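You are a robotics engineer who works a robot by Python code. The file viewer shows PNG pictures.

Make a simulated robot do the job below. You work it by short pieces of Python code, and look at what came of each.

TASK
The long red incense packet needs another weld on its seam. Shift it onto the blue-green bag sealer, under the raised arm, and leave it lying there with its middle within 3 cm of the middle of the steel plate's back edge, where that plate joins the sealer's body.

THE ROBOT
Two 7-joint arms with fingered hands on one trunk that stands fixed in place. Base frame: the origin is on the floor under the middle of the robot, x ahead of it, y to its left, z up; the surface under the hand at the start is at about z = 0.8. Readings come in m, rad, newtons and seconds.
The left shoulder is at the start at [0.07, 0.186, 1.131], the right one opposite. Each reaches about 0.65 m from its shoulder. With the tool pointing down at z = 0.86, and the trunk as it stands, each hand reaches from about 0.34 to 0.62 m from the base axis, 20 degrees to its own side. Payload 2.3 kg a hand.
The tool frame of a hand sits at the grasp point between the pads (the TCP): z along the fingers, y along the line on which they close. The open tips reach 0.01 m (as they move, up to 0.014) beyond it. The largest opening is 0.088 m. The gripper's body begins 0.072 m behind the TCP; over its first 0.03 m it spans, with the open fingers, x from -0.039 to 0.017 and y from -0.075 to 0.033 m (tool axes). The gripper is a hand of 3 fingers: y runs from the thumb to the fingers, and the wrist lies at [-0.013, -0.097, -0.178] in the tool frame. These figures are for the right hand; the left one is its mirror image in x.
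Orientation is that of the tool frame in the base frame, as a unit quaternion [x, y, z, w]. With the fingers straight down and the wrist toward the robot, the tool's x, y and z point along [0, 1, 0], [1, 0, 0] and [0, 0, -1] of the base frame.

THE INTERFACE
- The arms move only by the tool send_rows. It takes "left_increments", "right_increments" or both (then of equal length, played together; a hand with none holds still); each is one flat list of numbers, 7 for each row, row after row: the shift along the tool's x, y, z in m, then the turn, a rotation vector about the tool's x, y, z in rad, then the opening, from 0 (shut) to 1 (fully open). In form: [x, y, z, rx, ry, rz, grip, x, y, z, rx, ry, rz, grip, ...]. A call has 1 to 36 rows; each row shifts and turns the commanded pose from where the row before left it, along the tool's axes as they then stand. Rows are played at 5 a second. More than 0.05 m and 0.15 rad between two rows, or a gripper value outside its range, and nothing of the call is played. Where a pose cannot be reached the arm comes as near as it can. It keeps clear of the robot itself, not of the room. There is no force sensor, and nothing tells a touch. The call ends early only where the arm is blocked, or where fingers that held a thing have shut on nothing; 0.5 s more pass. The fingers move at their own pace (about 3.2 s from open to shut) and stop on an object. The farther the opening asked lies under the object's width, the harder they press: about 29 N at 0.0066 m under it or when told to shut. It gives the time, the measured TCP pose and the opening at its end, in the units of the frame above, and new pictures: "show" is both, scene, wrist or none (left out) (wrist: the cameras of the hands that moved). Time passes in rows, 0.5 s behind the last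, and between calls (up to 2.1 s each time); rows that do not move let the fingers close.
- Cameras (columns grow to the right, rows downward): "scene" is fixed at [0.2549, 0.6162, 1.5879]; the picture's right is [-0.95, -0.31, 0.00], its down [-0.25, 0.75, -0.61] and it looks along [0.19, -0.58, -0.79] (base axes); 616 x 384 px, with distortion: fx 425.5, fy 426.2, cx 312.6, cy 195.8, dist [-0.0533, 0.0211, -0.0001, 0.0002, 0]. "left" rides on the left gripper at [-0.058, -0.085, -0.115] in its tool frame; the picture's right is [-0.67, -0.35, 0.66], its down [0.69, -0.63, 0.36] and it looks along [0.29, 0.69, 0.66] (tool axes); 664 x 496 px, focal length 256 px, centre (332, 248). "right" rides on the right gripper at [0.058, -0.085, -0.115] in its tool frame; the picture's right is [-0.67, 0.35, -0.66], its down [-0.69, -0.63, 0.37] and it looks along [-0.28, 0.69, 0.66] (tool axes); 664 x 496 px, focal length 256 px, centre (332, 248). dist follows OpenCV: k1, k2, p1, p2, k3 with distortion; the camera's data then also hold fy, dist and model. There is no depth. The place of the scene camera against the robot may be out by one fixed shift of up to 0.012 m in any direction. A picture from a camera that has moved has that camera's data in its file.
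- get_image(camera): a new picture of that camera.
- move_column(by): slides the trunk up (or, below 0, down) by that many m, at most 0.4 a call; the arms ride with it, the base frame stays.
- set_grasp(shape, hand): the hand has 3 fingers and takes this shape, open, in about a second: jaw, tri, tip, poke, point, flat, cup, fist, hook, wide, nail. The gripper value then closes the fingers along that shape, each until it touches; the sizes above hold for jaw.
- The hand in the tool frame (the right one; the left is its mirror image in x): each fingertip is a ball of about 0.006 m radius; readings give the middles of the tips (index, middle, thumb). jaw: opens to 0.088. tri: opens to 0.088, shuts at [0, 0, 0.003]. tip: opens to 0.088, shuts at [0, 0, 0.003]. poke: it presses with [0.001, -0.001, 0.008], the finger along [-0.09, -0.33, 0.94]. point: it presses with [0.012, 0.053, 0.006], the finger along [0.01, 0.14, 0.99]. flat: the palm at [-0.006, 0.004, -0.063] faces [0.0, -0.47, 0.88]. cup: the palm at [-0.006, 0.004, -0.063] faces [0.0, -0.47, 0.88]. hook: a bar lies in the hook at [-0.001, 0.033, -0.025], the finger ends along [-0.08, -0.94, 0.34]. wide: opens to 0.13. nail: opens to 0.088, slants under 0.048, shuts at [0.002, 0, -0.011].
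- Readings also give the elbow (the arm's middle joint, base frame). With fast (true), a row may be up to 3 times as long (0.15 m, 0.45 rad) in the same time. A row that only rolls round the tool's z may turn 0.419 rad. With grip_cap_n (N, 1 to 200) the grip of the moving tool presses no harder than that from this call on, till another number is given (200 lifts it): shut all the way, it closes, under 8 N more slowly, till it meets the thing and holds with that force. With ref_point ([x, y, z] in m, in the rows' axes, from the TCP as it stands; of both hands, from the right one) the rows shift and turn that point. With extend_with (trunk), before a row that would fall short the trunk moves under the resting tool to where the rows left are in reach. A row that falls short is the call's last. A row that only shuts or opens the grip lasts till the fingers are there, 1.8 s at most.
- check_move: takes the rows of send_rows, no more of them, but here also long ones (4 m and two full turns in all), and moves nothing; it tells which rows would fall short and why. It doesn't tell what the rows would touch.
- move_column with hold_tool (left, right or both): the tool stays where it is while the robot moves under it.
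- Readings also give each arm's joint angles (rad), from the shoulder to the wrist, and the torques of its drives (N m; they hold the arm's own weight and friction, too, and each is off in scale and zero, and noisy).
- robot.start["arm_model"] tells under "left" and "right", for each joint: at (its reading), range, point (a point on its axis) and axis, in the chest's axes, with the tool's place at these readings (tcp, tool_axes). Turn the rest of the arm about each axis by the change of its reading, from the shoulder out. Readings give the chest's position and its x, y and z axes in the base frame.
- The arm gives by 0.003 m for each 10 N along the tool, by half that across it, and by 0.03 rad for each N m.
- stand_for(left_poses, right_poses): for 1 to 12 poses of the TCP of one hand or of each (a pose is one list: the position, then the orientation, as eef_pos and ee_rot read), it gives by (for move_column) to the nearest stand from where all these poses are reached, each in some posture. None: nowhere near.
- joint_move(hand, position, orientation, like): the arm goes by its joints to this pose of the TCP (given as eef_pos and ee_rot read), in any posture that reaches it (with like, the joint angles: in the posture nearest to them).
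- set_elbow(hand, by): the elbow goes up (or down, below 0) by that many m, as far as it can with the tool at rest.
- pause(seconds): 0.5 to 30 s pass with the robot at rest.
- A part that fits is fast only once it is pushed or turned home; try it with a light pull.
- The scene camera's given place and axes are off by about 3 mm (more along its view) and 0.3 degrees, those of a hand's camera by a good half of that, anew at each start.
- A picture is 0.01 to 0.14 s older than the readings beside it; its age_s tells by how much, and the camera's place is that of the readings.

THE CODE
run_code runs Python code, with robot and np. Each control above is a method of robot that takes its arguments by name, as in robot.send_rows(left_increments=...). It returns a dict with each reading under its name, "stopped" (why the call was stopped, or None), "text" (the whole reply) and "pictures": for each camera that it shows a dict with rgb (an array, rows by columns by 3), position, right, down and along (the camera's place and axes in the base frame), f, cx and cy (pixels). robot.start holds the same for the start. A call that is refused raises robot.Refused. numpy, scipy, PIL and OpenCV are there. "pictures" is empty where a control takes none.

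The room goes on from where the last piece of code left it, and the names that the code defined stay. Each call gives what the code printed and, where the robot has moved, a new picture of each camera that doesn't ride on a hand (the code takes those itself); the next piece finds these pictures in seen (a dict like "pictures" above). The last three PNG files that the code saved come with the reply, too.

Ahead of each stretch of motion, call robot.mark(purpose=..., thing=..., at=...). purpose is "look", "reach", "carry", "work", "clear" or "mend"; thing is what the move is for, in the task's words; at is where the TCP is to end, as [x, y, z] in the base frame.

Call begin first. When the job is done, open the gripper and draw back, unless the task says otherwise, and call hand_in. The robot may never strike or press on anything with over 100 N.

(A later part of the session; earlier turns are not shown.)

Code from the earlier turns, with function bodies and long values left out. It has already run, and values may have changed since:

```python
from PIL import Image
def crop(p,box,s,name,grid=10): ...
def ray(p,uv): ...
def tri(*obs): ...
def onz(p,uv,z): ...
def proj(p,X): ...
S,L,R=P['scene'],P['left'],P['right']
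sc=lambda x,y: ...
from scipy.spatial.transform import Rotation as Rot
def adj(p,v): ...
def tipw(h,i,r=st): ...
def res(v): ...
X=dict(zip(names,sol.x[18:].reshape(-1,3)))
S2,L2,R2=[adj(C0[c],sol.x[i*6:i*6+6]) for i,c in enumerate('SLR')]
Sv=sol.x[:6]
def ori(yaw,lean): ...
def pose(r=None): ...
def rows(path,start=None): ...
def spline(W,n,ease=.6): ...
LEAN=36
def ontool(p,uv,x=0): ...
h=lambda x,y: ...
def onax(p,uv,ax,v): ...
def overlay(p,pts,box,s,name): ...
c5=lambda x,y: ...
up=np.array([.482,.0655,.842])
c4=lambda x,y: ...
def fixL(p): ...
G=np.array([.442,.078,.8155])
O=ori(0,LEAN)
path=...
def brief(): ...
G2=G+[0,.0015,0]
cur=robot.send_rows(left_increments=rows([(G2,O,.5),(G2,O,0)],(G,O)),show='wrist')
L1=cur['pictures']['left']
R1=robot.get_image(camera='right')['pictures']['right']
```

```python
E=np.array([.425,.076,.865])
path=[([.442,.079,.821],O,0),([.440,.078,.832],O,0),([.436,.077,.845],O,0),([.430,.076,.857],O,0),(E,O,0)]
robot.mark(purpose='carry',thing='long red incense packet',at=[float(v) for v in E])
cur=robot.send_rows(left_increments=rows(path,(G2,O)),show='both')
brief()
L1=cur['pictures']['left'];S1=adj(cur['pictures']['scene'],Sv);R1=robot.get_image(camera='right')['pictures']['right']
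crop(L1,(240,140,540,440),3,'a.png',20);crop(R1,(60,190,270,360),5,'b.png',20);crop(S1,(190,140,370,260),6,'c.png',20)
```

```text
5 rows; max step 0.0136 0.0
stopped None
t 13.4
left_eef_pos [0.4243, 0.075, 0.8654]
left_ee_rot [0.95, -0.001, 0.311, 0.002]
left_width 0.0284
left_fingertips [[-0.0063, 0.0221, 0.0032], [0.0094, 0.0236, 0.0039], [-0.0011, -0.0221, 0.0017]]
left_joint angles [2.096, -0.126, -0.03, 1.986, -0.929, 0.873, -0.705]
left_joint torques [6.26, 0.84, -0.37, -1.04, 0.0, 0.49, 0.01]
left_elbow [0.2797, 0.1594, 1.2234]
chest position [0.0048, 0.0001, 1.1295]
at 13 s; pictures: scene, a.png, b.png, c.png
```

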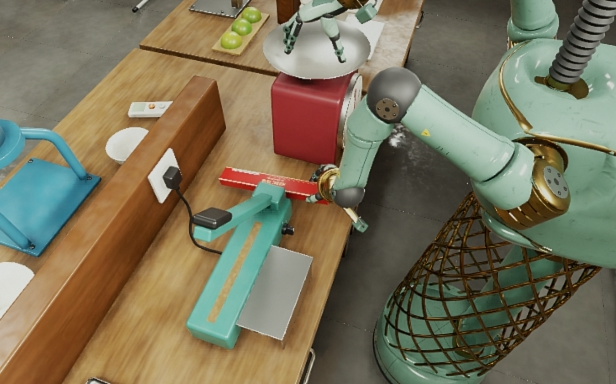

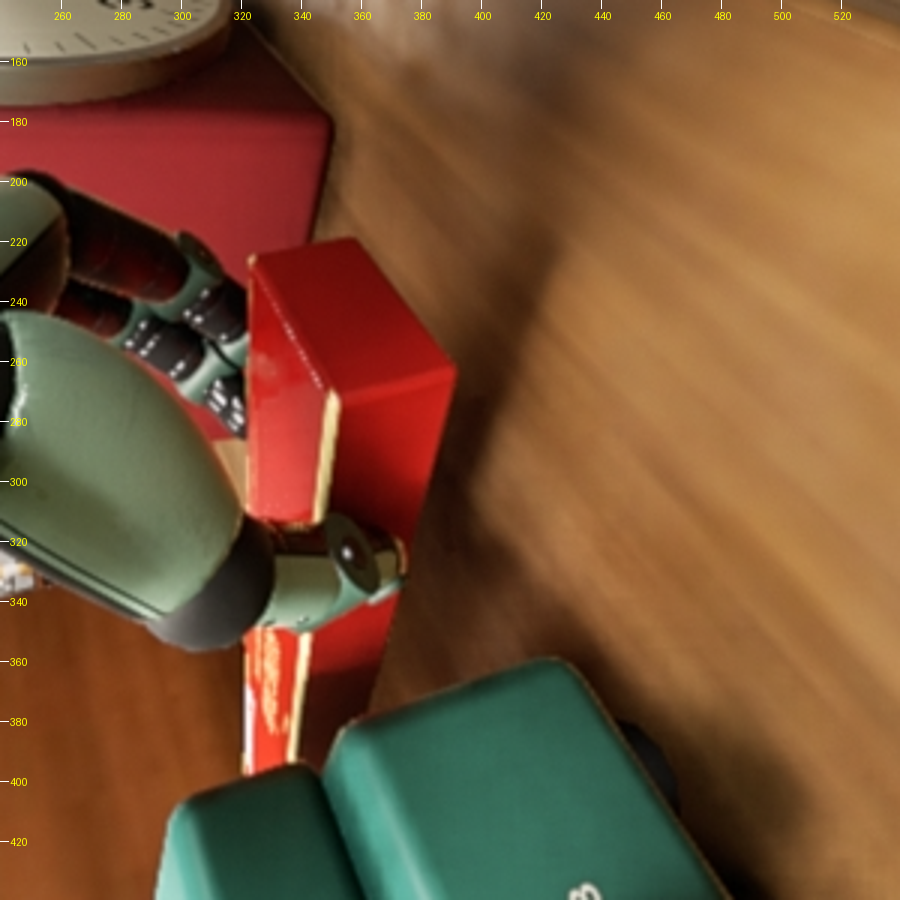

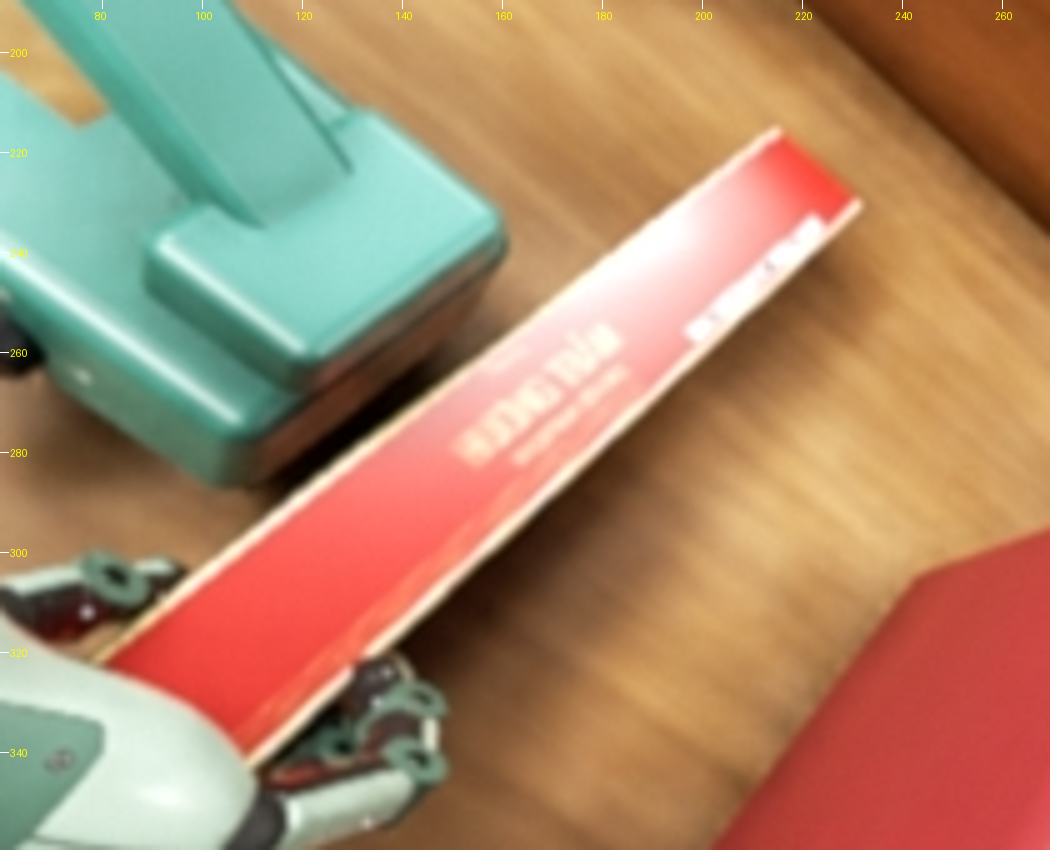

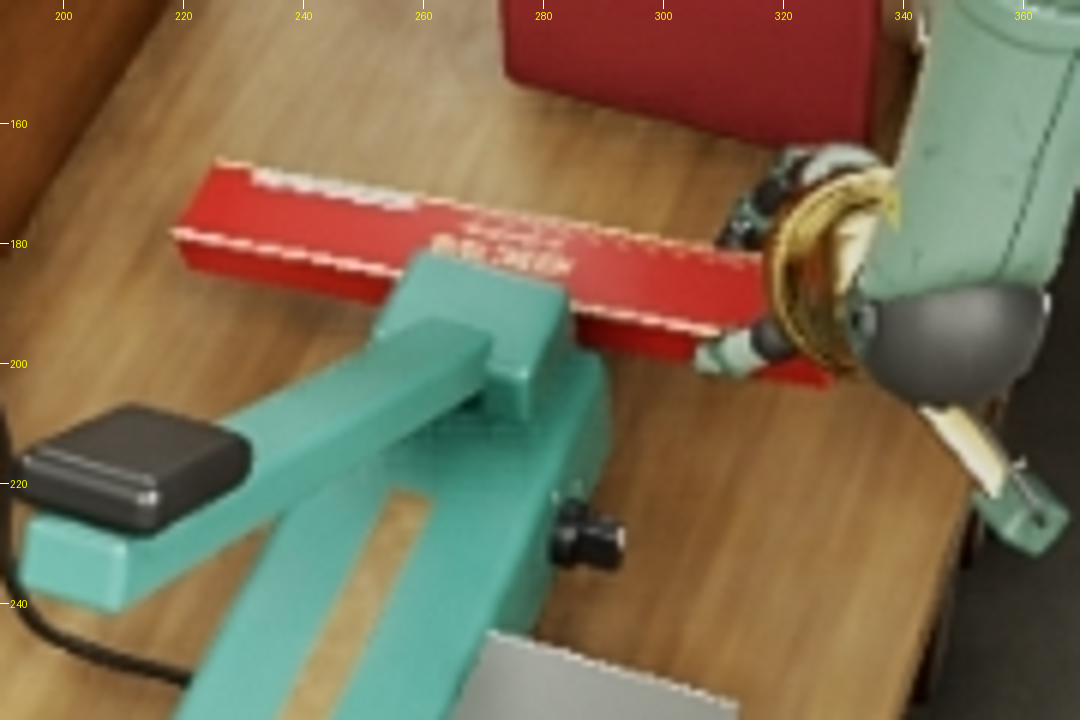

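```python
c6=lambda x,y:(190+x/6-.5,140+y/6-.5)
print(tri((R1,c5(778,126)),(S1,c6(172,234))),tri((R1,c5(864,205)),(S1,c6(218,158))))
r=robot.get_image(camera='left');print(r['text'])
L1b=r['pictures']['left'];S1b=adj(robot.get_image(camera='scene')['pictures']['scene'],Sv);R1b=robot.get_image(camera='right')['pictures']['right']
crop(L1b,(240,140,540,440),3,'a.png',20);crop(R1b,(60,190,270,360),5,'b.png',20);crop(S1b,(190,140,370,260),6,'c.png',20)
```

```text
(array([0.6422, 0.0951, 0.846 ]), [np.float64(0.0005), np.float64(0.0005)]) (array([0.6413, 0.056 , 0.8472]), [np.float64(0.0007), np.float64(0.0007)])
taken
at 13 s; pictures: a.png, b.png, c.png
```

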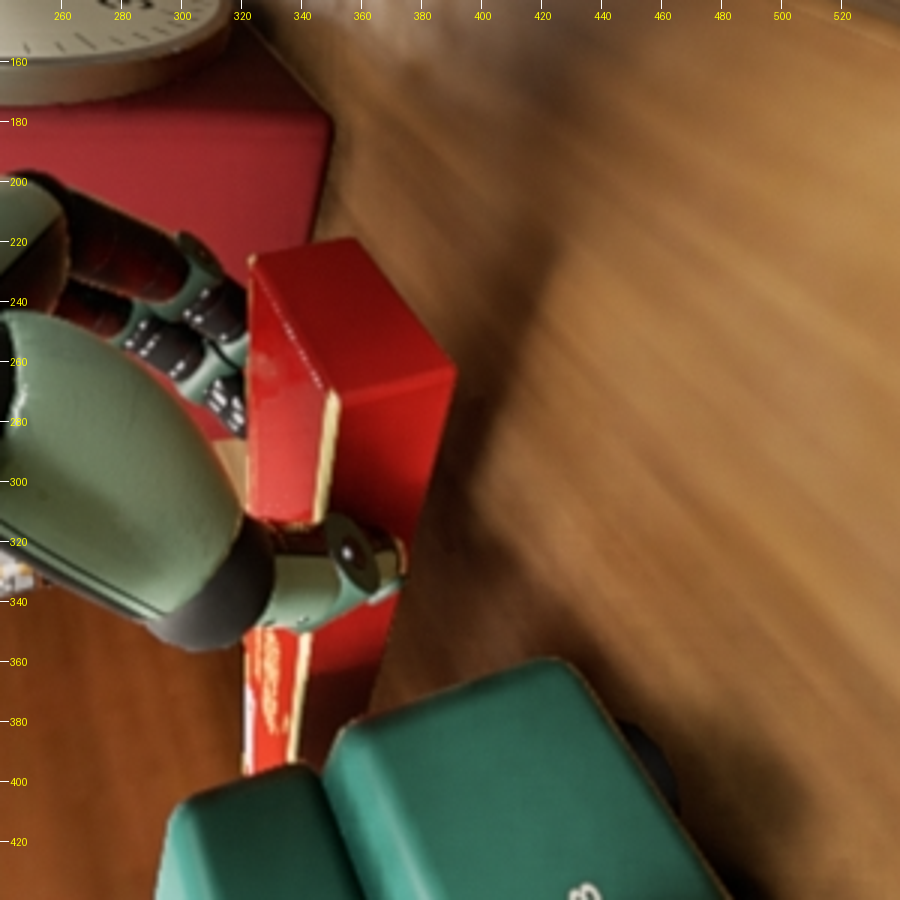

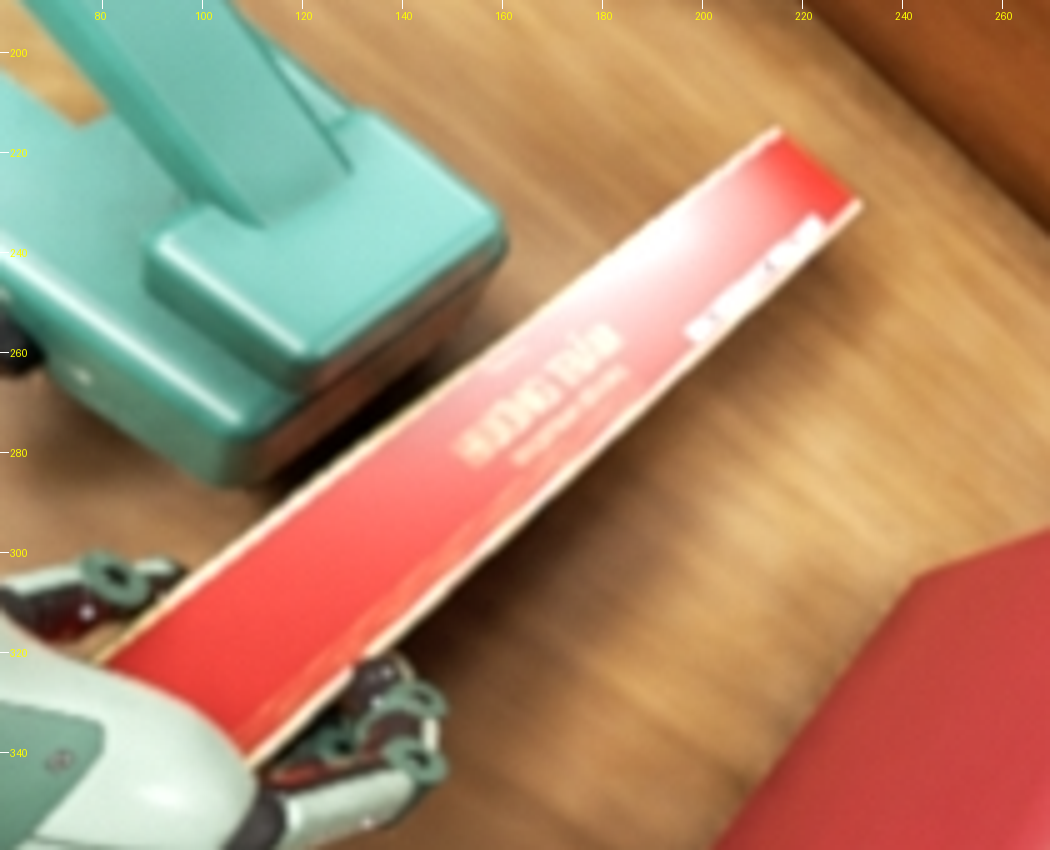

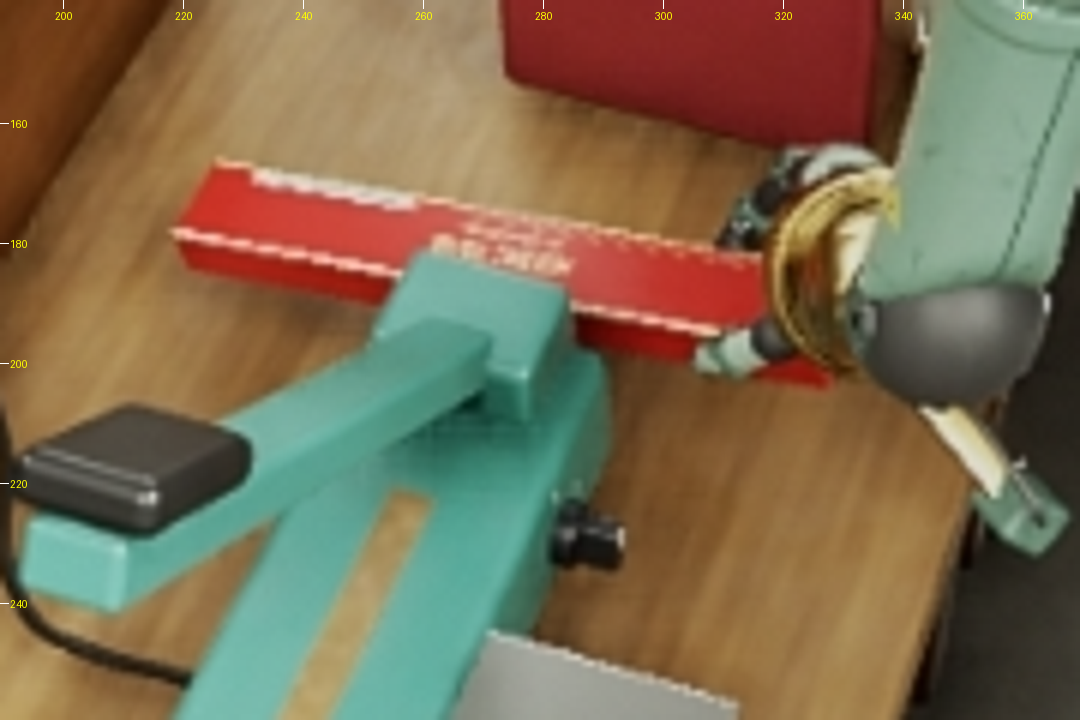

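```python
LE=43
W1=[[*E,0,36,0],[.375,.088,.903,-10,42,0],[.308,.165,.912,-31,LE,0],[.278,.265,.912,-42,LE,0],[.283,.35,.91,-38,LE,0]]
W2=[W1[-1],[.325,.352,.906,-19,LE,0],[.3695,.315,.896,0,LE,0]]
pa,Va=spline(W1,20);pb,Vb=spline(W2,12)
def dbox(Pn,lo,hi):return np.linalg.norm(np.maximum(np.maximum(np.array(lo)-Pn,Pn-np.array(hi)),0),axis=1).min()
loc=np.array([[x,y,z] for x in np.linspace(-.039,.218,40) for y in(-.02,.02) for z in(-.013,.008)])
Ra=Rot.from_euler('x',41,degrees=True)
for v in np.r_[Va,Vb]:
    Pn=v[:3]+(Rot.from_euler('z',v[3],degrees=True)*Rot.from_euler('y',LE-v[4],degrees=True)).apply(loc)
    Pa=Ra.inv().apply(Pn-[.5,.357,1.0606])
    q=ori(v[3],v[4]);H=v[:3]+q.apply([[.008,-.05,-.115],[.013,-.097,-.178],[0,0,-.07]])
    print(v[:5].round(3),'hinge %.3f body %.3f plate %.3f arm %.3f scale %.3f hand-arm %.3f'%(dbox(Pn,[.472,.111,.8],[.528,.155,.902]),dbox(Pn,[.459,.11,.8],[.541,.425,.871]),dbox(Pn,[.373,.23,.8],[.46,.398,.869]),dbox(Pa,[-.015,-.29,0],[.015,0,.022]),dbox(Pn,[.39,-.25,.8],[.57,-.048,1.05]),dbox(Ra.inv().apply(H-[.5,.357,1.0606]),[-.02,-.29,0],[.02,0,.035])))
print(robot.check_move(left_increments=rows(pa+pb,(E,O)))['text'])
print('arm underside',[onax(L2,u,0,.487) for u in[(340,166),(390,150.5),(430,141.5)]])
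```

```text
[ 0.419  0.076  0.871 -1.102 36.974] hinge 0.016 body 0.015 plate 0.133 arm 0.032 scale 0.101 hand-arm 0.114
[ 0.41   0.077  0.879 -2.584 38.233] hinge 0.016 body 0.015 plate 0.131 arm 0.030 scale 0.098 hand-arm 0.124
[ 0.4    0.079  0.888 -4.467 39.665] hinge 0.017 body 0.015 plate 0.128 arm 0.031 scale 0.094 hand-arm 0.136
[ 0.389  0.083  0.896 -6.773 41.031] hinge 0.018 body 0.018 plate 0.125 arm 0.033 scale 0.089 hand-arm 0.148
[ 0.377  0.087  0.902 -9.518 41.934] hinge 0.019 body 0.023 plate 0.122 arm 0.034 scale 0.081 hand-arm 0.160
[  0.364   0.094   0.905 -12.842  42.262] hinge 0.021 body 0.026 plate 0.117 arm 0.036 scale 0.074 hand-arm 0.170
[  0.35    0.105   0.908 -16.861  42.541] hinge 0.021 body 0.028 plate 0.109 arm 0.038 scale 0.071 hand-arm 0.181
[  0.336   0.12    0.91  -21.298  42.765] hinge 0.021 body 0.029 plate 0.099 arm 0.038 scale 0.071 hand-arm 0.191
[  0.323   0.139   0.911 -25.753  42.92 ] hinge 0.020 body 0.030 plate 0.089 arm 0.039 scale 0.074 hand-arm 0.201
[  0.312   0.158   0.912 -29.763  42.994] hinge 0.019 body 0.030 plate 0.079 arm 0.038 scale 0.080 hand-arm 0.207
[  0.302   0.178   0.912 -33.201  43.   ] hinge 0.017 body 0.030 plate 0.069 arm 0.037 scale 0.090 hand-arm 0.212
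[  0.292   0.2     0.912 -36.704  43.   ] hinge 0.016 body 0.029 plate 0.060 arm 0.036 scale 0.102 hand-arm 0.216
[  0.284   0.224   0.912 -39.666  43.   ] hinge 0.013 body 0.028 plate 0.051 arm 0.033 scale 0.117 hand-arm 0.220
[  0.279   0.247   0.912 -41.527  43.   ] hinge 0.016 body 0.028 plate 0.042 arm 0.032 scale 0.136 hand-arm 0.224
[  0.278   0.269   0.912 -41.99   43.   ] hinge 0.019 body 0.029 plate 0.033 arm 0.032 scale 0.157 hand-arm 0.227
[  0.278   0.29    0.912 -41.681  43.   ] hinge 0.018 body 0.028 plate 0.030 arm 0.031 scale 0.178 hand-arm 0.230
[  0.279   0.309   0.911 -40.989  43.   ] hinge 0.030 body 0.027 plate 0.029 arm 0.029 scale 0.199 hand-arm 0.234
[  0.28    0.325   0.911 -40.038  43.   ] hinge 0.041 body 0.027 plate 0.029 arm 0.026 scale 0.218 hand-arm 0.238
[  0.281   0.339   0.91  -38.986  43.   ] hinge 0.046 body 0.026 plate 0.028 arm 0.027 scale 0.235 hand-arm 0.241
[  0.283   0.35    0.91  -38.     43.   ] hinge 0.054 body 0.026 plate 0.028 arm 0.031 scale 0.248 hand-arm 0.244
[  0.287   0.351   0.91  -36.081  43.   ] hinge 0.055 body 0.026 plate 0.028 arm 0.031 scale 0.254 hand-arm 0.243
[  0.293   0.351   0.909 -33.33   43.   ] hinge 0.060 body 0.025 plate 0.027 arm 0.025 scale 0.263 hand-arm 0.241
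[  0.301   0.352   0.909 -29.881  43.   ] hinge 0.071 body 0.025 plate 0.027 arm 0.023 scale 0.274 hand-arm 0.238
[  0.309   0.352   0.908 -25.926  43.   ] hinge 0.084 body 0.024 plate 0.026 arm 0.032 scale 0.287 hand-arm 0.231
[  0.319   0.352   0.907 -21.699  43.   ] hinge 0.098 body 0.023 plate 0.025 arm 0.042 scale 0.301 hand-arm 0.223
[  0.329   0.352   0.905 -17.441  43.   ] hinge 0.112 body 0.021 plate 0.023 arm 0.054 scale 0.315 hand-arm 0.214
[  0.338   0.348   0.904 -13.32   43.   ] hinge 0.125 body 0.020 plate 0.022 arm 0.065 scale 0.326 hand-arm 0.205
[ 0.347  0.342  0.902 -9.519 43.   ] hinge 0.134 body 0.018 plate 0.020 arm 0.071 scale 0.334 hand-arm 0.196
[ 0.355  0.334  0.9   -6.197 43.   ] hinge 0.139 body 0.016 plate 0.018 arm 0.075 scale 0.338 hand-arm 0.187
[ 0.361  0.326  0.898 -3.467 43.   ] hinge 0.141 body 0.014 plate 0.016 arm 0.077 scale 0.341 hand-arm 0.179
[ 0.366  0.32   0.897 -1.394 43.   ] hinge 0.141 body 0.013 plate 0.015 arm 0.077 scale 0.343 hand-arm 0.173
[ 0.37   0.315  0.896  0.    43.   ] hinge 0.140 body 0.012 plate 0.014 arm 0.078 scale 0.343 hand-arm 0.169
32 rows; max step 0.0249 0.078
every row is in reach
left fingertips at the last pose, as now bent (base frame): [[0.367, 0.292, 0.89], [0.379, 0.291, 0.899], [0.37, 0.337, 0.894]]
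arm underside [array([0.487 , 0.288 , 0.9984]), array([0.487 , 0.2334, 0.9585]), array([0.487 , 0.189 , 0.9204])]
at 13 s; pictures: scene
```

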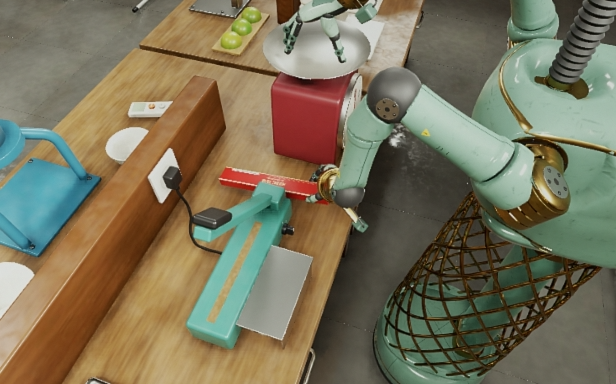

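```python
W1=[[*E,0,36,0],[.375,.085,.903,-11,42,0],[.305,.16,.914,-33,LE,0],[.273,.262,.914,-44,LE,0],[.281,.352,.911,-38,LE,0]]
pa,Va=spline(W1,20,.75)
rw=rows(pa,(E,O));t=robot.check_move(left_increments=rw)['text'];print(t)
assert t.startswith('every row')
robot.mark(purpose='carry',thing='long red incense packet',at=W1[-1][:3])
cur=robot.send_rows(left_increments=rw,show='both');last=pa[-1][:2]
brief()
L1=cur['pictures']['left'];S1=adj(cur['pictures']['scene'],Sv)
crop(L1,(240,140,540,496),3,'a.png',20);crop(S1,(170,170,400,370),5,'c.png',20)
```

```text
20 rows; max step 0.0278 0.087
every row is in reach
left fingertips at the last pose, as now bent (base frame): [[0.265, 0.335, 0.904], [0.274, 0.327, 0.914], [0.296, 0.369, 0.908]]
stopped None
t 18.4
left_eef_pos [0.282, 0.3508, 0.911]
left_ee_rot [0.878, -0.305, 0.349, 0.118]
left_width 0.0277
left_fingertips [[-0.0063, 0.0221, 0.0032], [0.0075, 0.0227, 0.0032], [-0.0011, -0.0221, 0.0017]]
left_joint angles [2.023, 0.627, -0.867, 1.426, -2.251, 1.712, -0.97]
left_joint torques [4.57, -2.6, -1.24, -0.85, 0.06, 0.55, -0.03]
left_elbow [0.2326, 0.3362, 1.1934]
chest position [0.0053, 0.0043, 1.1306]
at 18 s; pictures: scene, a.png, c.png
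```

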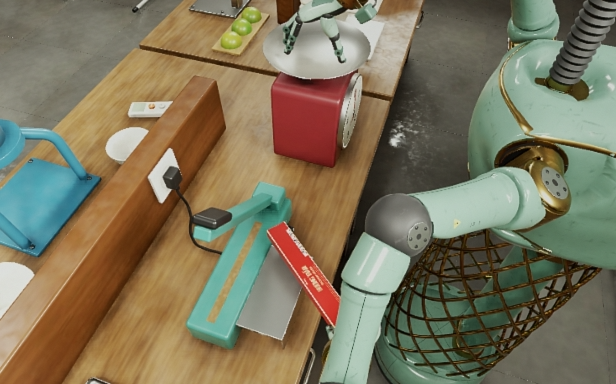

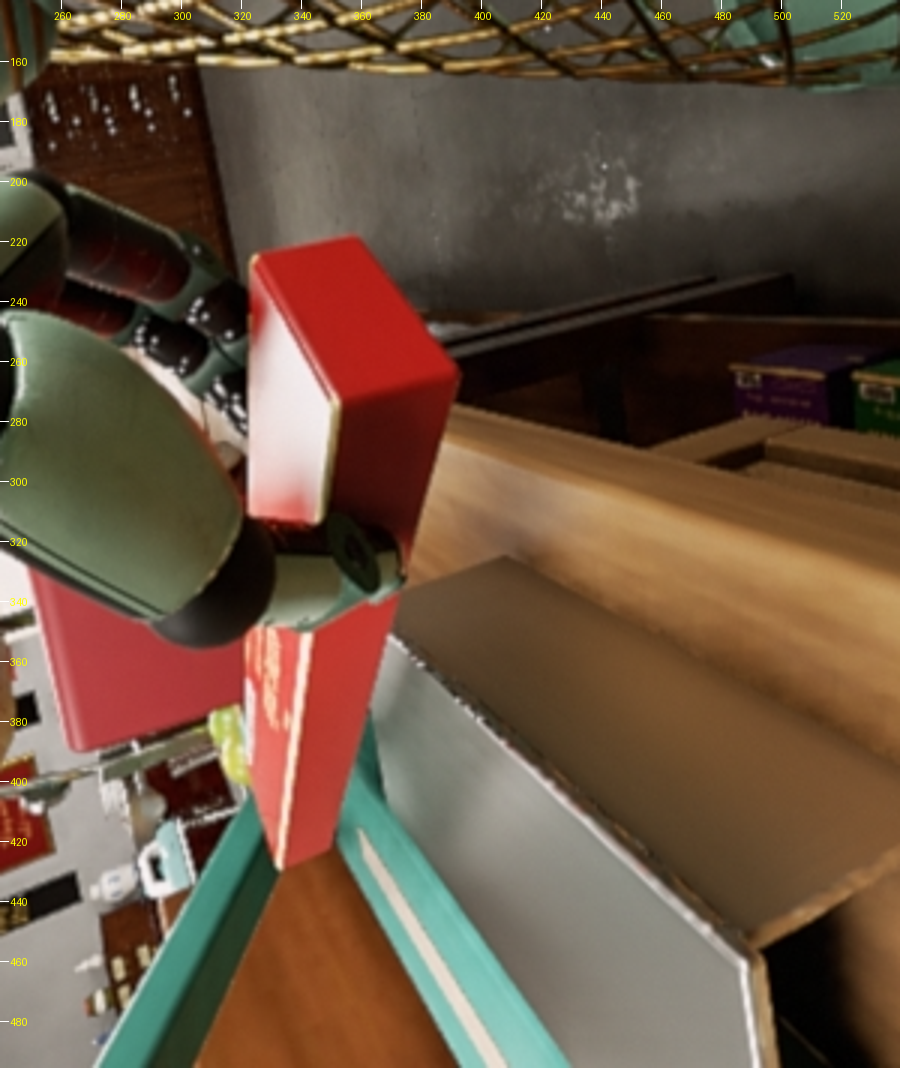

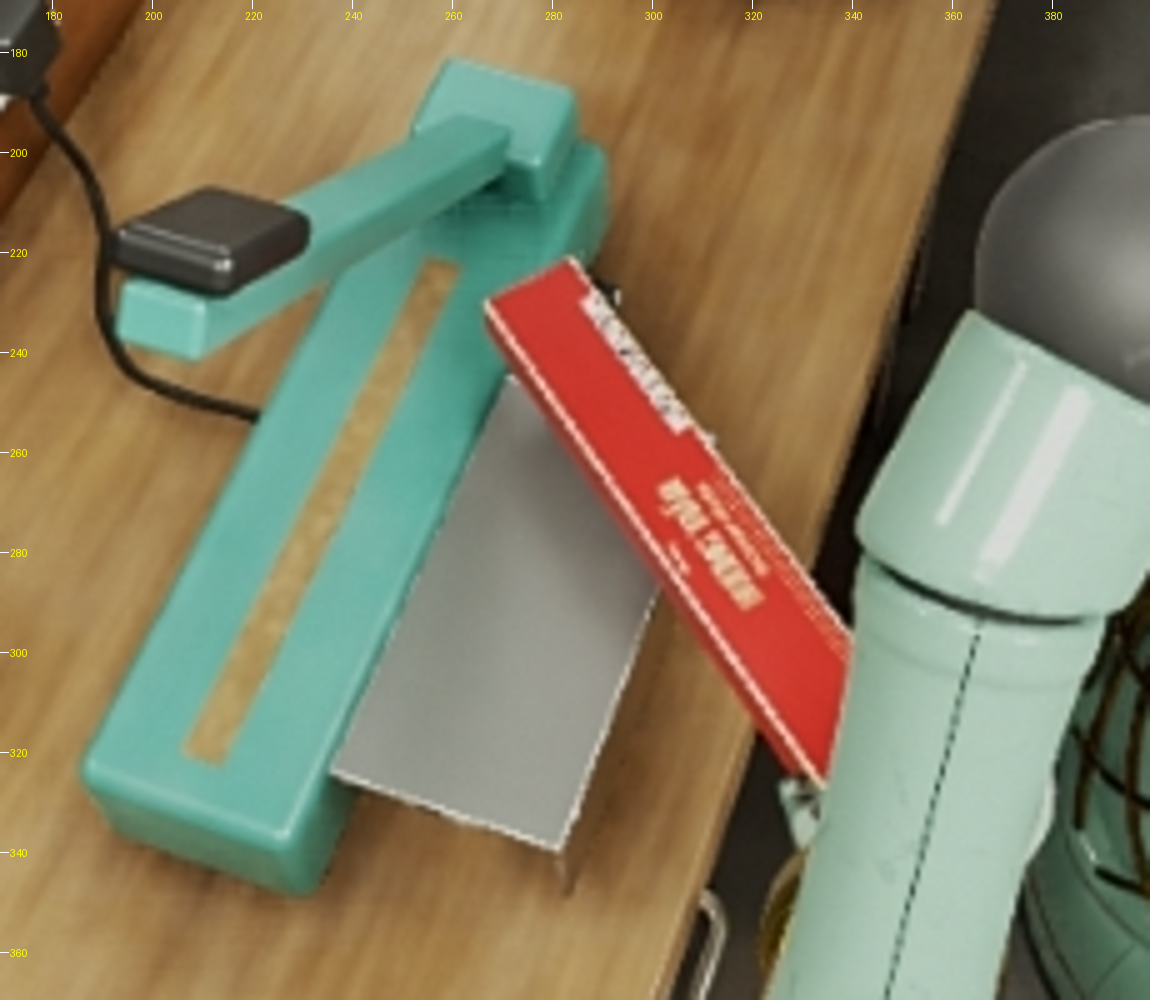

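```python
c3=lambda x,y:(240+x/3-.5,140+y/3-.5);s5=lambda x,y:(170+x/5-.5,170+y/5-.5)
far=tri((fixL(L1),c3(281,868)),(S1,s5(485,302)));print('far top',far)
print('plate corner',tri((fixL(L1),c3(748,963)),(S1,s5(560,850)),(L2,(377.5,319))),tri((L1,c3(748,963)),(S1,s5(560,850)),(L2,(377.5,319))))
assert .905<far[0][2]<.93
W2=[W1[-1],[.324,.353,.907,-19,LE,0],[.3695,.315,.897,0,LE,0]]
pb,Vb=spline(W2,12,.75)
rw=rows(pb,last);t=robot.check_move(left_increments=rw)['text'];assert t.startswith('every row'),t
robot.mark(purpose='carry',thing='long red incense packet',at=W2[-1][:3])
cur=robot.send_rows(left_increments=rw,show='both');last=pb[-1][:2]
brief()
L1=cur['pictures']['left'];S1=adj(cur['pictures']['scene'],Sv)
crop(L1,(240,140,540,496),3,'a.png',20);crop(S1,(170,170,400,370),5,'c.png',20)
```

```text
far top (array([0.4658, 0.2249, 0.9097]), [np.float64(0.0009), np.float64(0.0009)])
plate corner (array([0.3734, 0.3973, 0.8645]), [np.float64(0.0021), np.float64(0.001), np.float64(0.0016)]) (array([0.3728, 0.3967, 0.8651]), [np.float64(0.0032), np.float64(0.0016), np.float64(0.002)])
12 rows; max step 0.0121 0.079
stopped None
t 21.2
left_eef_pos [0.3703, 0.3138, 0.8945]
left_ee_rot [0.93, -0.003, 0.368, 0.0]
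left_width 0.0277
left_fingertips [[-0.0063, 0.0221, 0.0032], [0.0075, 0.0227, 0.0032], [-0.0011, -0.0221, 0.0017]]
left_joint angles [2.131, 0.468, -0.709, 1.843, -1.651, 1.339, -0.74]
left_joint torques [4.74, -1.43, -1.1, -1.24, 0.09, 0.66, -0.03]
left_elbow [0.2459, 0.3022, 1.2185]
chest position [0.0049, 0.0016, 1.13]
at 21 s; pictures: scene, a.png, c.png
```

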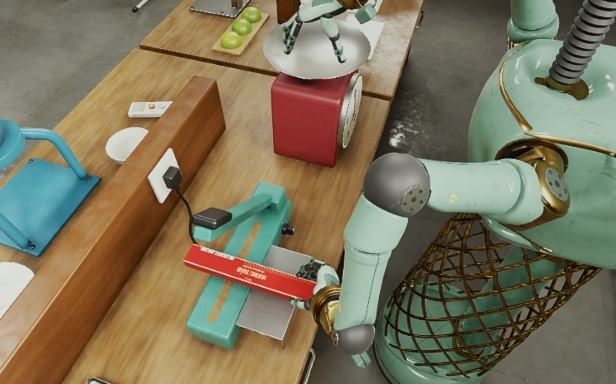

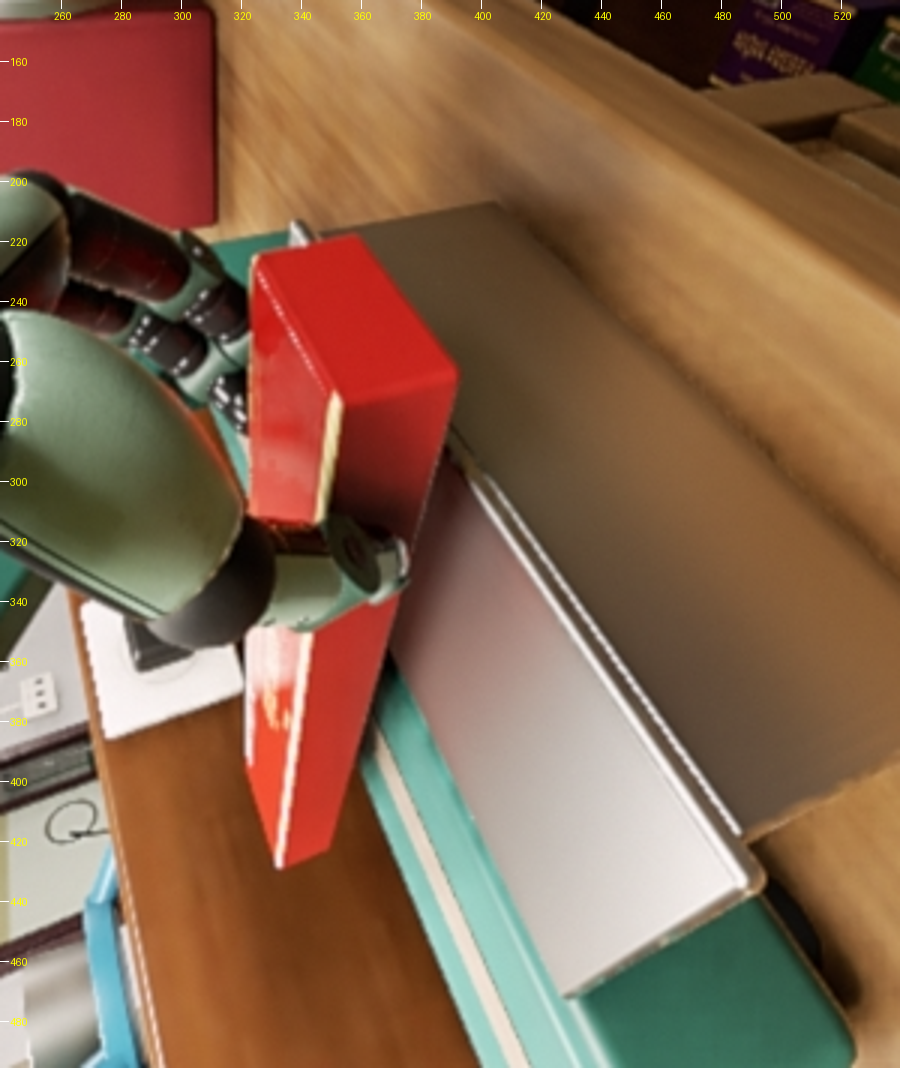

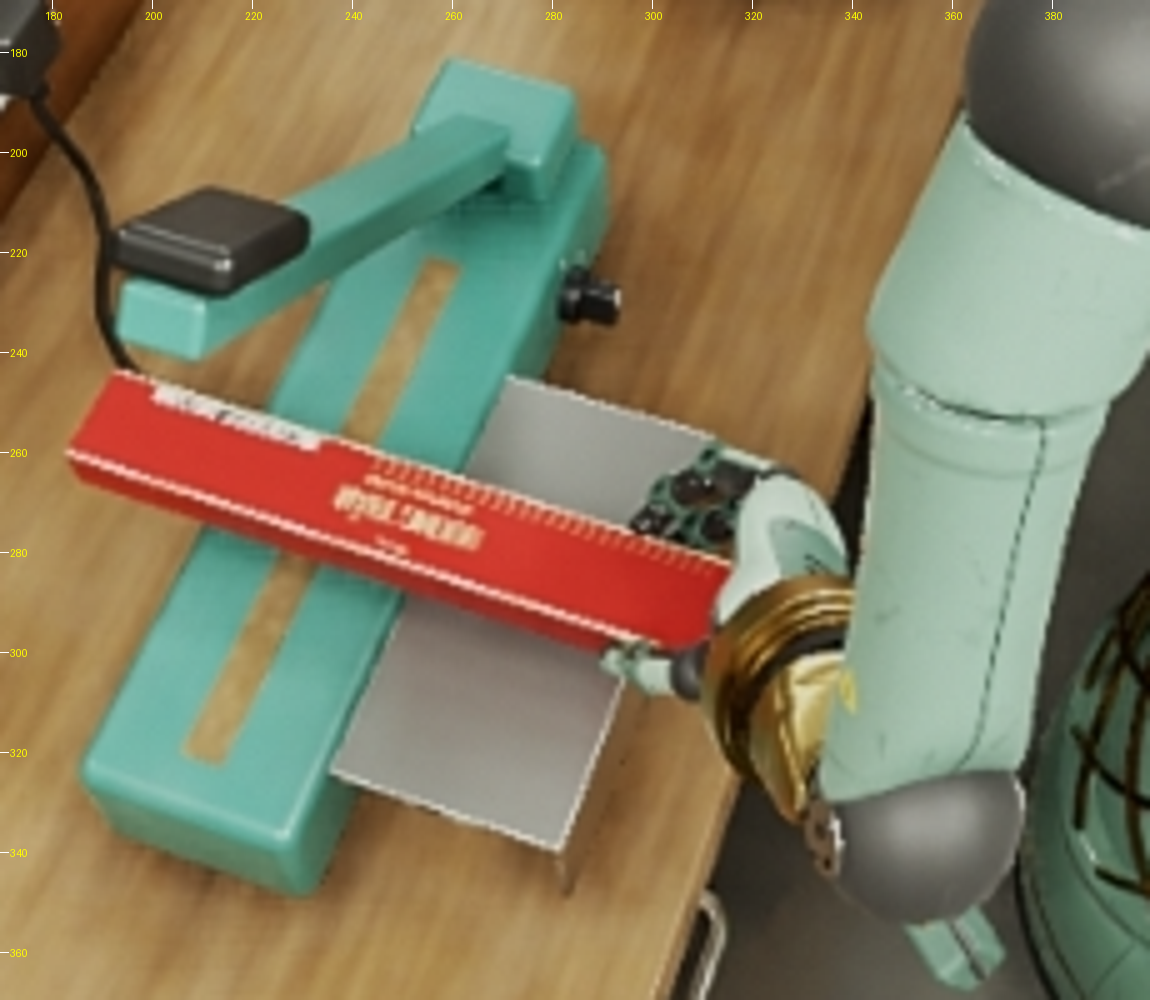

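```python
LL=fixL(L1)
print('far top',tri((LL,c3(281,868)),(S1,s5(66,453))),'far bottom',tri((LL,c3(330,848)),(S1,s5(76,480))))
print('plate front L',tri((LL,c3(746,886)),(S1,s5(560,850))),'back L',tri((LL,c3(563,995)),(S1,s5(331,773))),'front R',tri((LL,c3(291,222)),(S2,sc(815,637))))
print('near top',onax(LL,c3(343,398),1,.3335),'near bottom',onax(LL,c3(460,373),1,.3335),'bottom mid',onax(LL,c3(385,660),1,.3325))
print('strip',onax(LL,c3(520,1060),0,.499),onax(LL,c3(375,740),0,.499))
```

```text
far top (array([0.5925, 0.3275, 0.8955]), [np.float64(0.0006), np.float64(0.0006)]) far bottom (array([0.5935, 0.3279, 0.8754]), [np.float64(0.0004), np.float64(0.0004)])
plate front L (array([0.3743, 0.3976, 0.8643]), [np.float64(0.0006), np.float64(0.0006)]) back L (array([0.4592, 0.3973, 0.8646]), [np.float64(0.0003), np.float64(0.0003)]) front R (array([0.3741, 0.2289, 0.8648]), [np.float64(0.0002), np.float64(0.0002)])
near top [0.3313 0.3335 0.8997] near bottom [0.3323 0.3335 0.88  ] bottom mid [0.4294 0.3325 0.878 ]
strip [0.499  0.4031 0.8673] [0.499  0.3271 0.8685]
at 21 s; pictures: none, as the robot has not moved
```

```python
D=np.array([.368,.315,.8825]);OD=ori(1,LE+.3)
path=[(last[0]+(D-last[0])*t,ori(min(1,1.5*t),LE+.3*t),0) for t in(.3,.6,.85,1)]
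robot.mark(purpose='carry',thing='long red incense packet',at=[float(v) for v in D])
cur=robot.send_rows(left_increments=rows(path,last),show='both');last=path[-1][:2]
brief()
L1=cur['pictures']['left'];S1=adj(cur['pictures']['scene'],Sv)
crop(L1,(280,190,500,490),4,'a.png',20)
```

```text
4 rows; max step 0.0044 0.008
stopped None
t 22.5
left_eef_pos [0.3687, 0.3137, 0.8815]
left_ee_rot [0.93, 0.006, 0.369, -0.002]
left_width 0.0277
left_fingertips [[-0.0063, 0.0221, 0.0032], [0.0078, 0.0225, 0.002], [-0.0011, -0.0221, 0.0017]]
left_joint angles [2.087, 0.494, -0.672, 1.834, -1.618, 1.321, -0.775]
left_joint torques [3.73, -1.16, -1.04, -0.89, -0.01, 0.34, 0.07]
left_elbow [0.2476, 0.3062, 1.2095]
chest position [0.0045, 0.0012, 1.13]
at 22 s; pictures: scene, a.png
```

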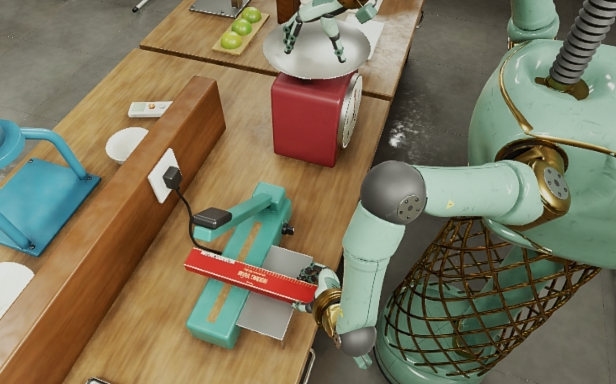

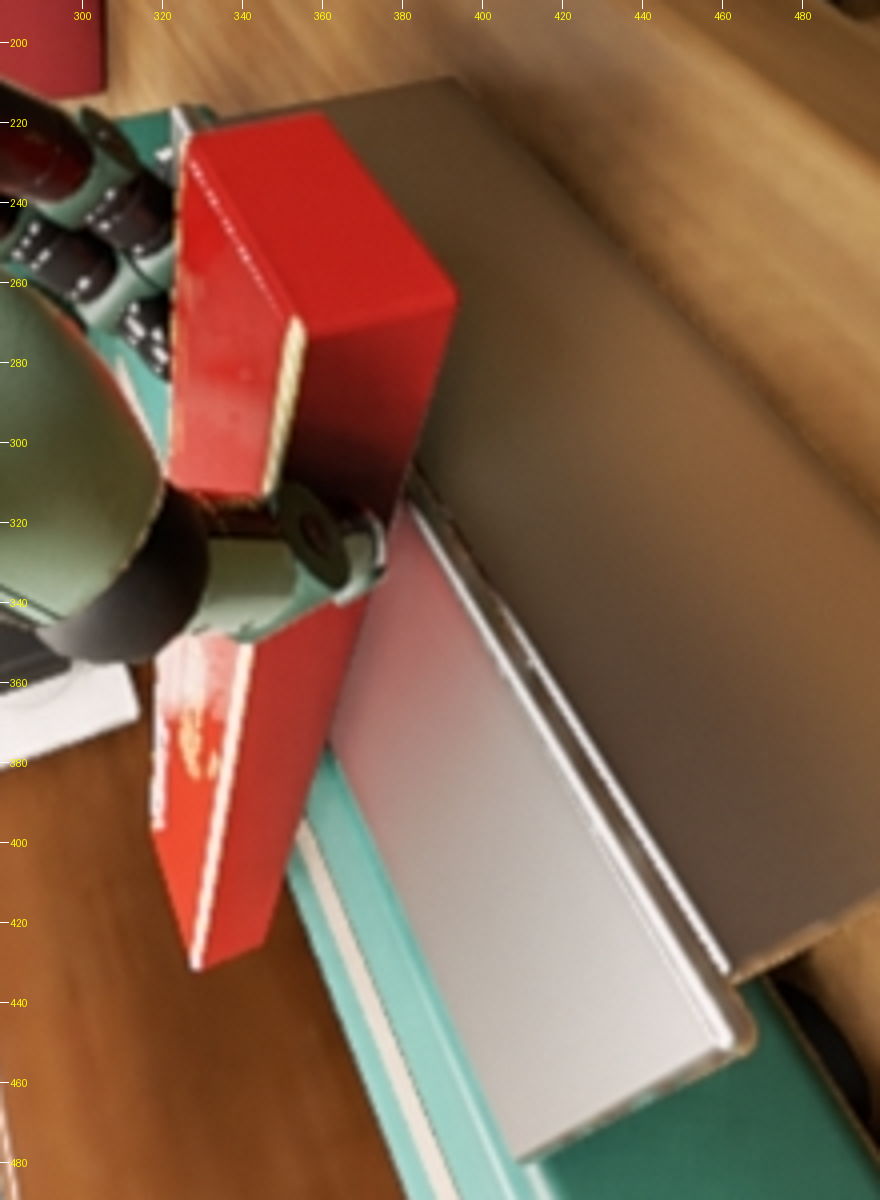

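```python
F=np.array([.315,.33,.975])
path=[(D,OD,.65),(D+[-.006,0,.01],OD,.8),(D+[-.017,0,.028],OD,1),(D+[-.031,.003,.052],OD,1),(D+[-.043,.009,.074],OD,1),(D+[-.05,.013,.087],OD,1),(F,OD,1)]
rw=rows(path,last);t=robot.check_move(left_increments=rw)['text'];assert t.startswith('every row'),t
robot.mark(purpose='clear',thing='long red incense packet',at=[float(v) for v in F])
cur=robot.send_rows(left_increments=rw,show='both');last=path[-1][:2]
brief()
L1=cur['pictures']['left'];S1=adj(cur['pictures']['scene'],Sv)
crop(L1,(240,140,540,496),3,'a.png',20);crop(S1,(170,170,400,370),5,'c.png',20)
```

```text
7 rows; max step 0.0279 0.0
stopped None
t 25.1
left_eef_pos [0.3143, 0.3288, 0.9737]
left_ee_rot [0.929, 0.005, 0.37, -0.002]
left_width 0.0825
left_fingertips [[-0.0046, 0.0488, 0.0032], [0.0085, 0.0499, 0.0043], [-0.0003, -0.0507, 0.0009]]
left_joint angles [2.423, 0.368, -1.072, 2.053, -1.859, 1.513, -0.733]
left_joint torques [3.56, -2.89, -1.13, -0.8, 0.13, 0.45, 0.06]
left_elbow [0.2144, 0.2875, 1.2785]
chest position [0.005, 0.003, 1.1294]
at 25 s; pictures: scene, a.png, c.png
```

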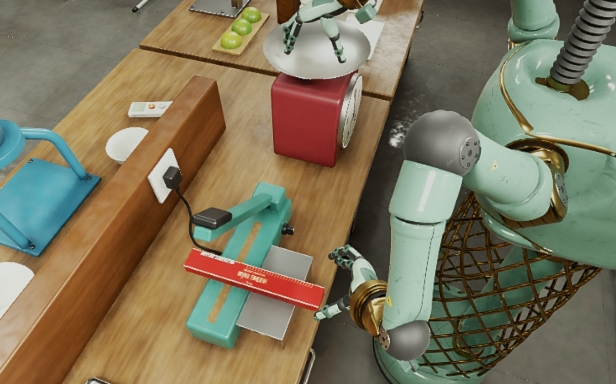

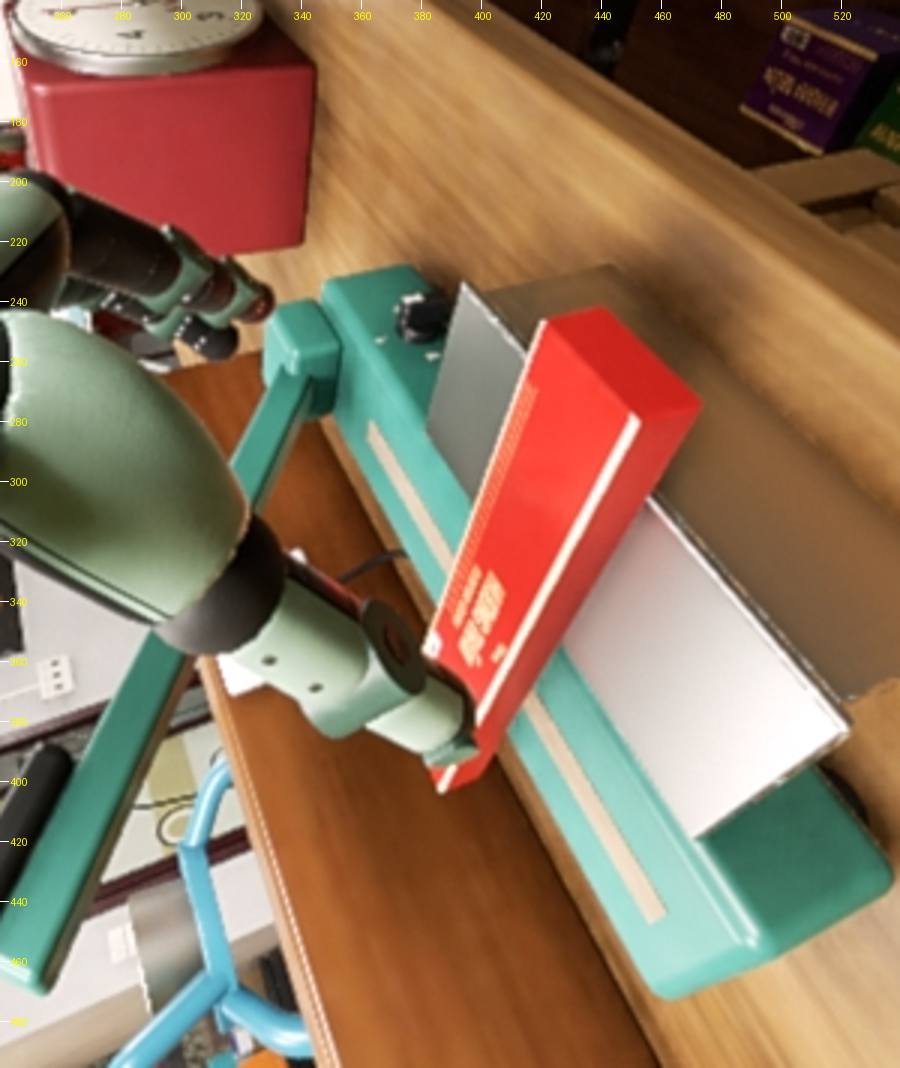

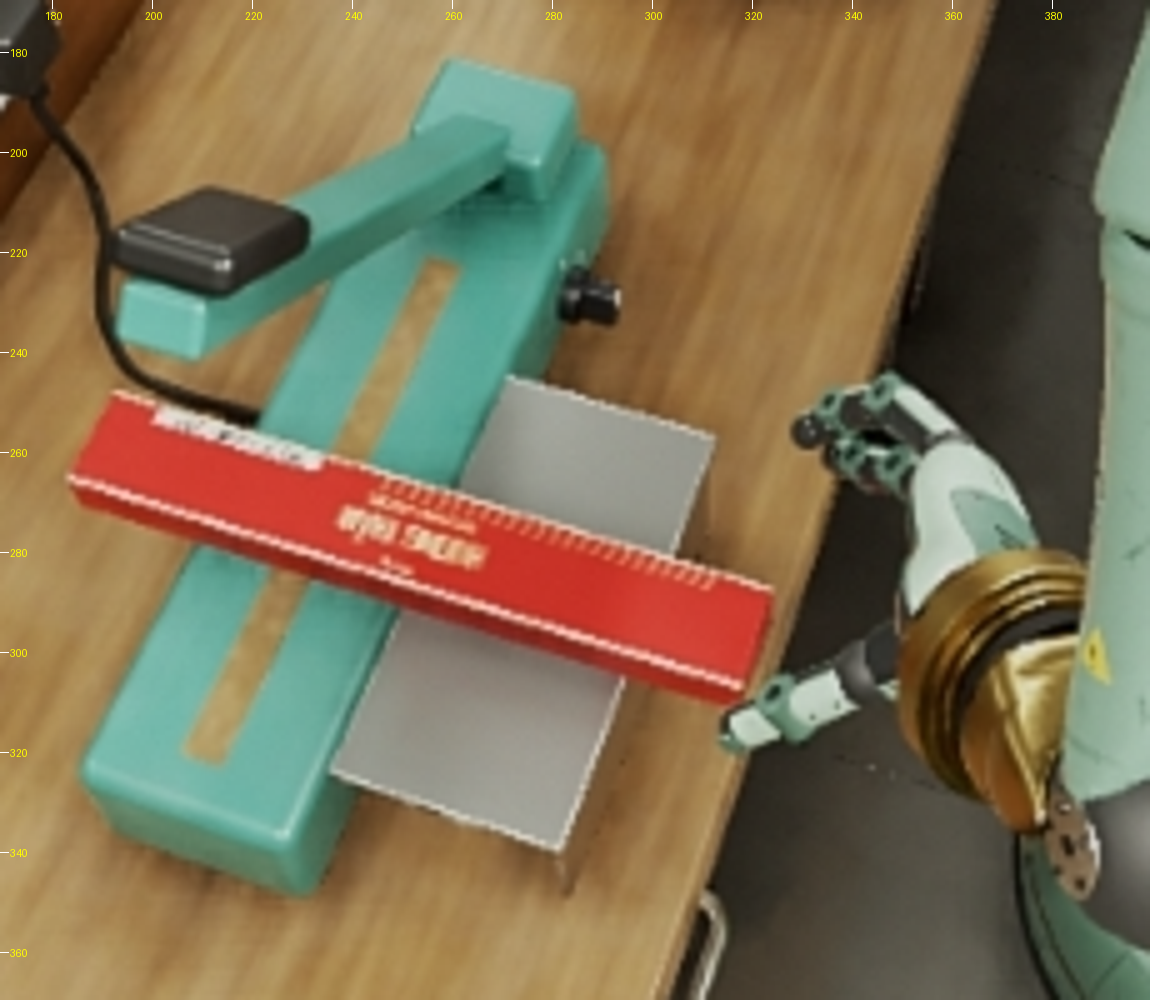

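```python
LL=fixL(L1)
a=tri((LL,c3(441,795)),(S1,s5(68,481)));b=tri((LL,c3(541,319)),(S1,s5(775,589)));c=tri((LL,c3(641,422)),(S1,s5(743,690)))
e1=tri((LL,c3(425,429)),(S1,s5(509,375)));e2=tri((LL,c3(694,837)),(S1,s5(331,773)))
print(a,b,c,e1,e2,sep='\n')
m=(a[0]+b[0])/2;g=(e1[0]+e2[0])/2;print(m,g,m-g)
Sn=robot.get_image(camera='scene')['pictures']['scene']
Image.fromarray(np.vstack([S['rgb'],Sn['rgb']])).resize((924,1152),Image.BICUBIC).save('a.png')
```

```text
(array([0.5892, 0.3349, 0.8894]), [np.float64(0.0003), np.float64(0.0003)])
(array([0.331 , 0.2928, 0.8876]), [np.float64(0.0001), np.float64(0.0001)])
(array([0.3304, 0.3325, 0.887 ]), [np.float64(0.0004), np.float64(0.0004)])
(array([0.4597, 0.2275, 0.8638]), [np.float64(0.0001), np.float64(0.0001)])
(array([0.4595, 0.397 , 0.8637]), [np.float64(0.0003), np.float64(0.0003)])
[0.4601  0.31385 0.8885 ] [0.4596  0.31225 0.86375] [0.0005  0.0016  0.02475]
at 25 s; pictures: a.png
```

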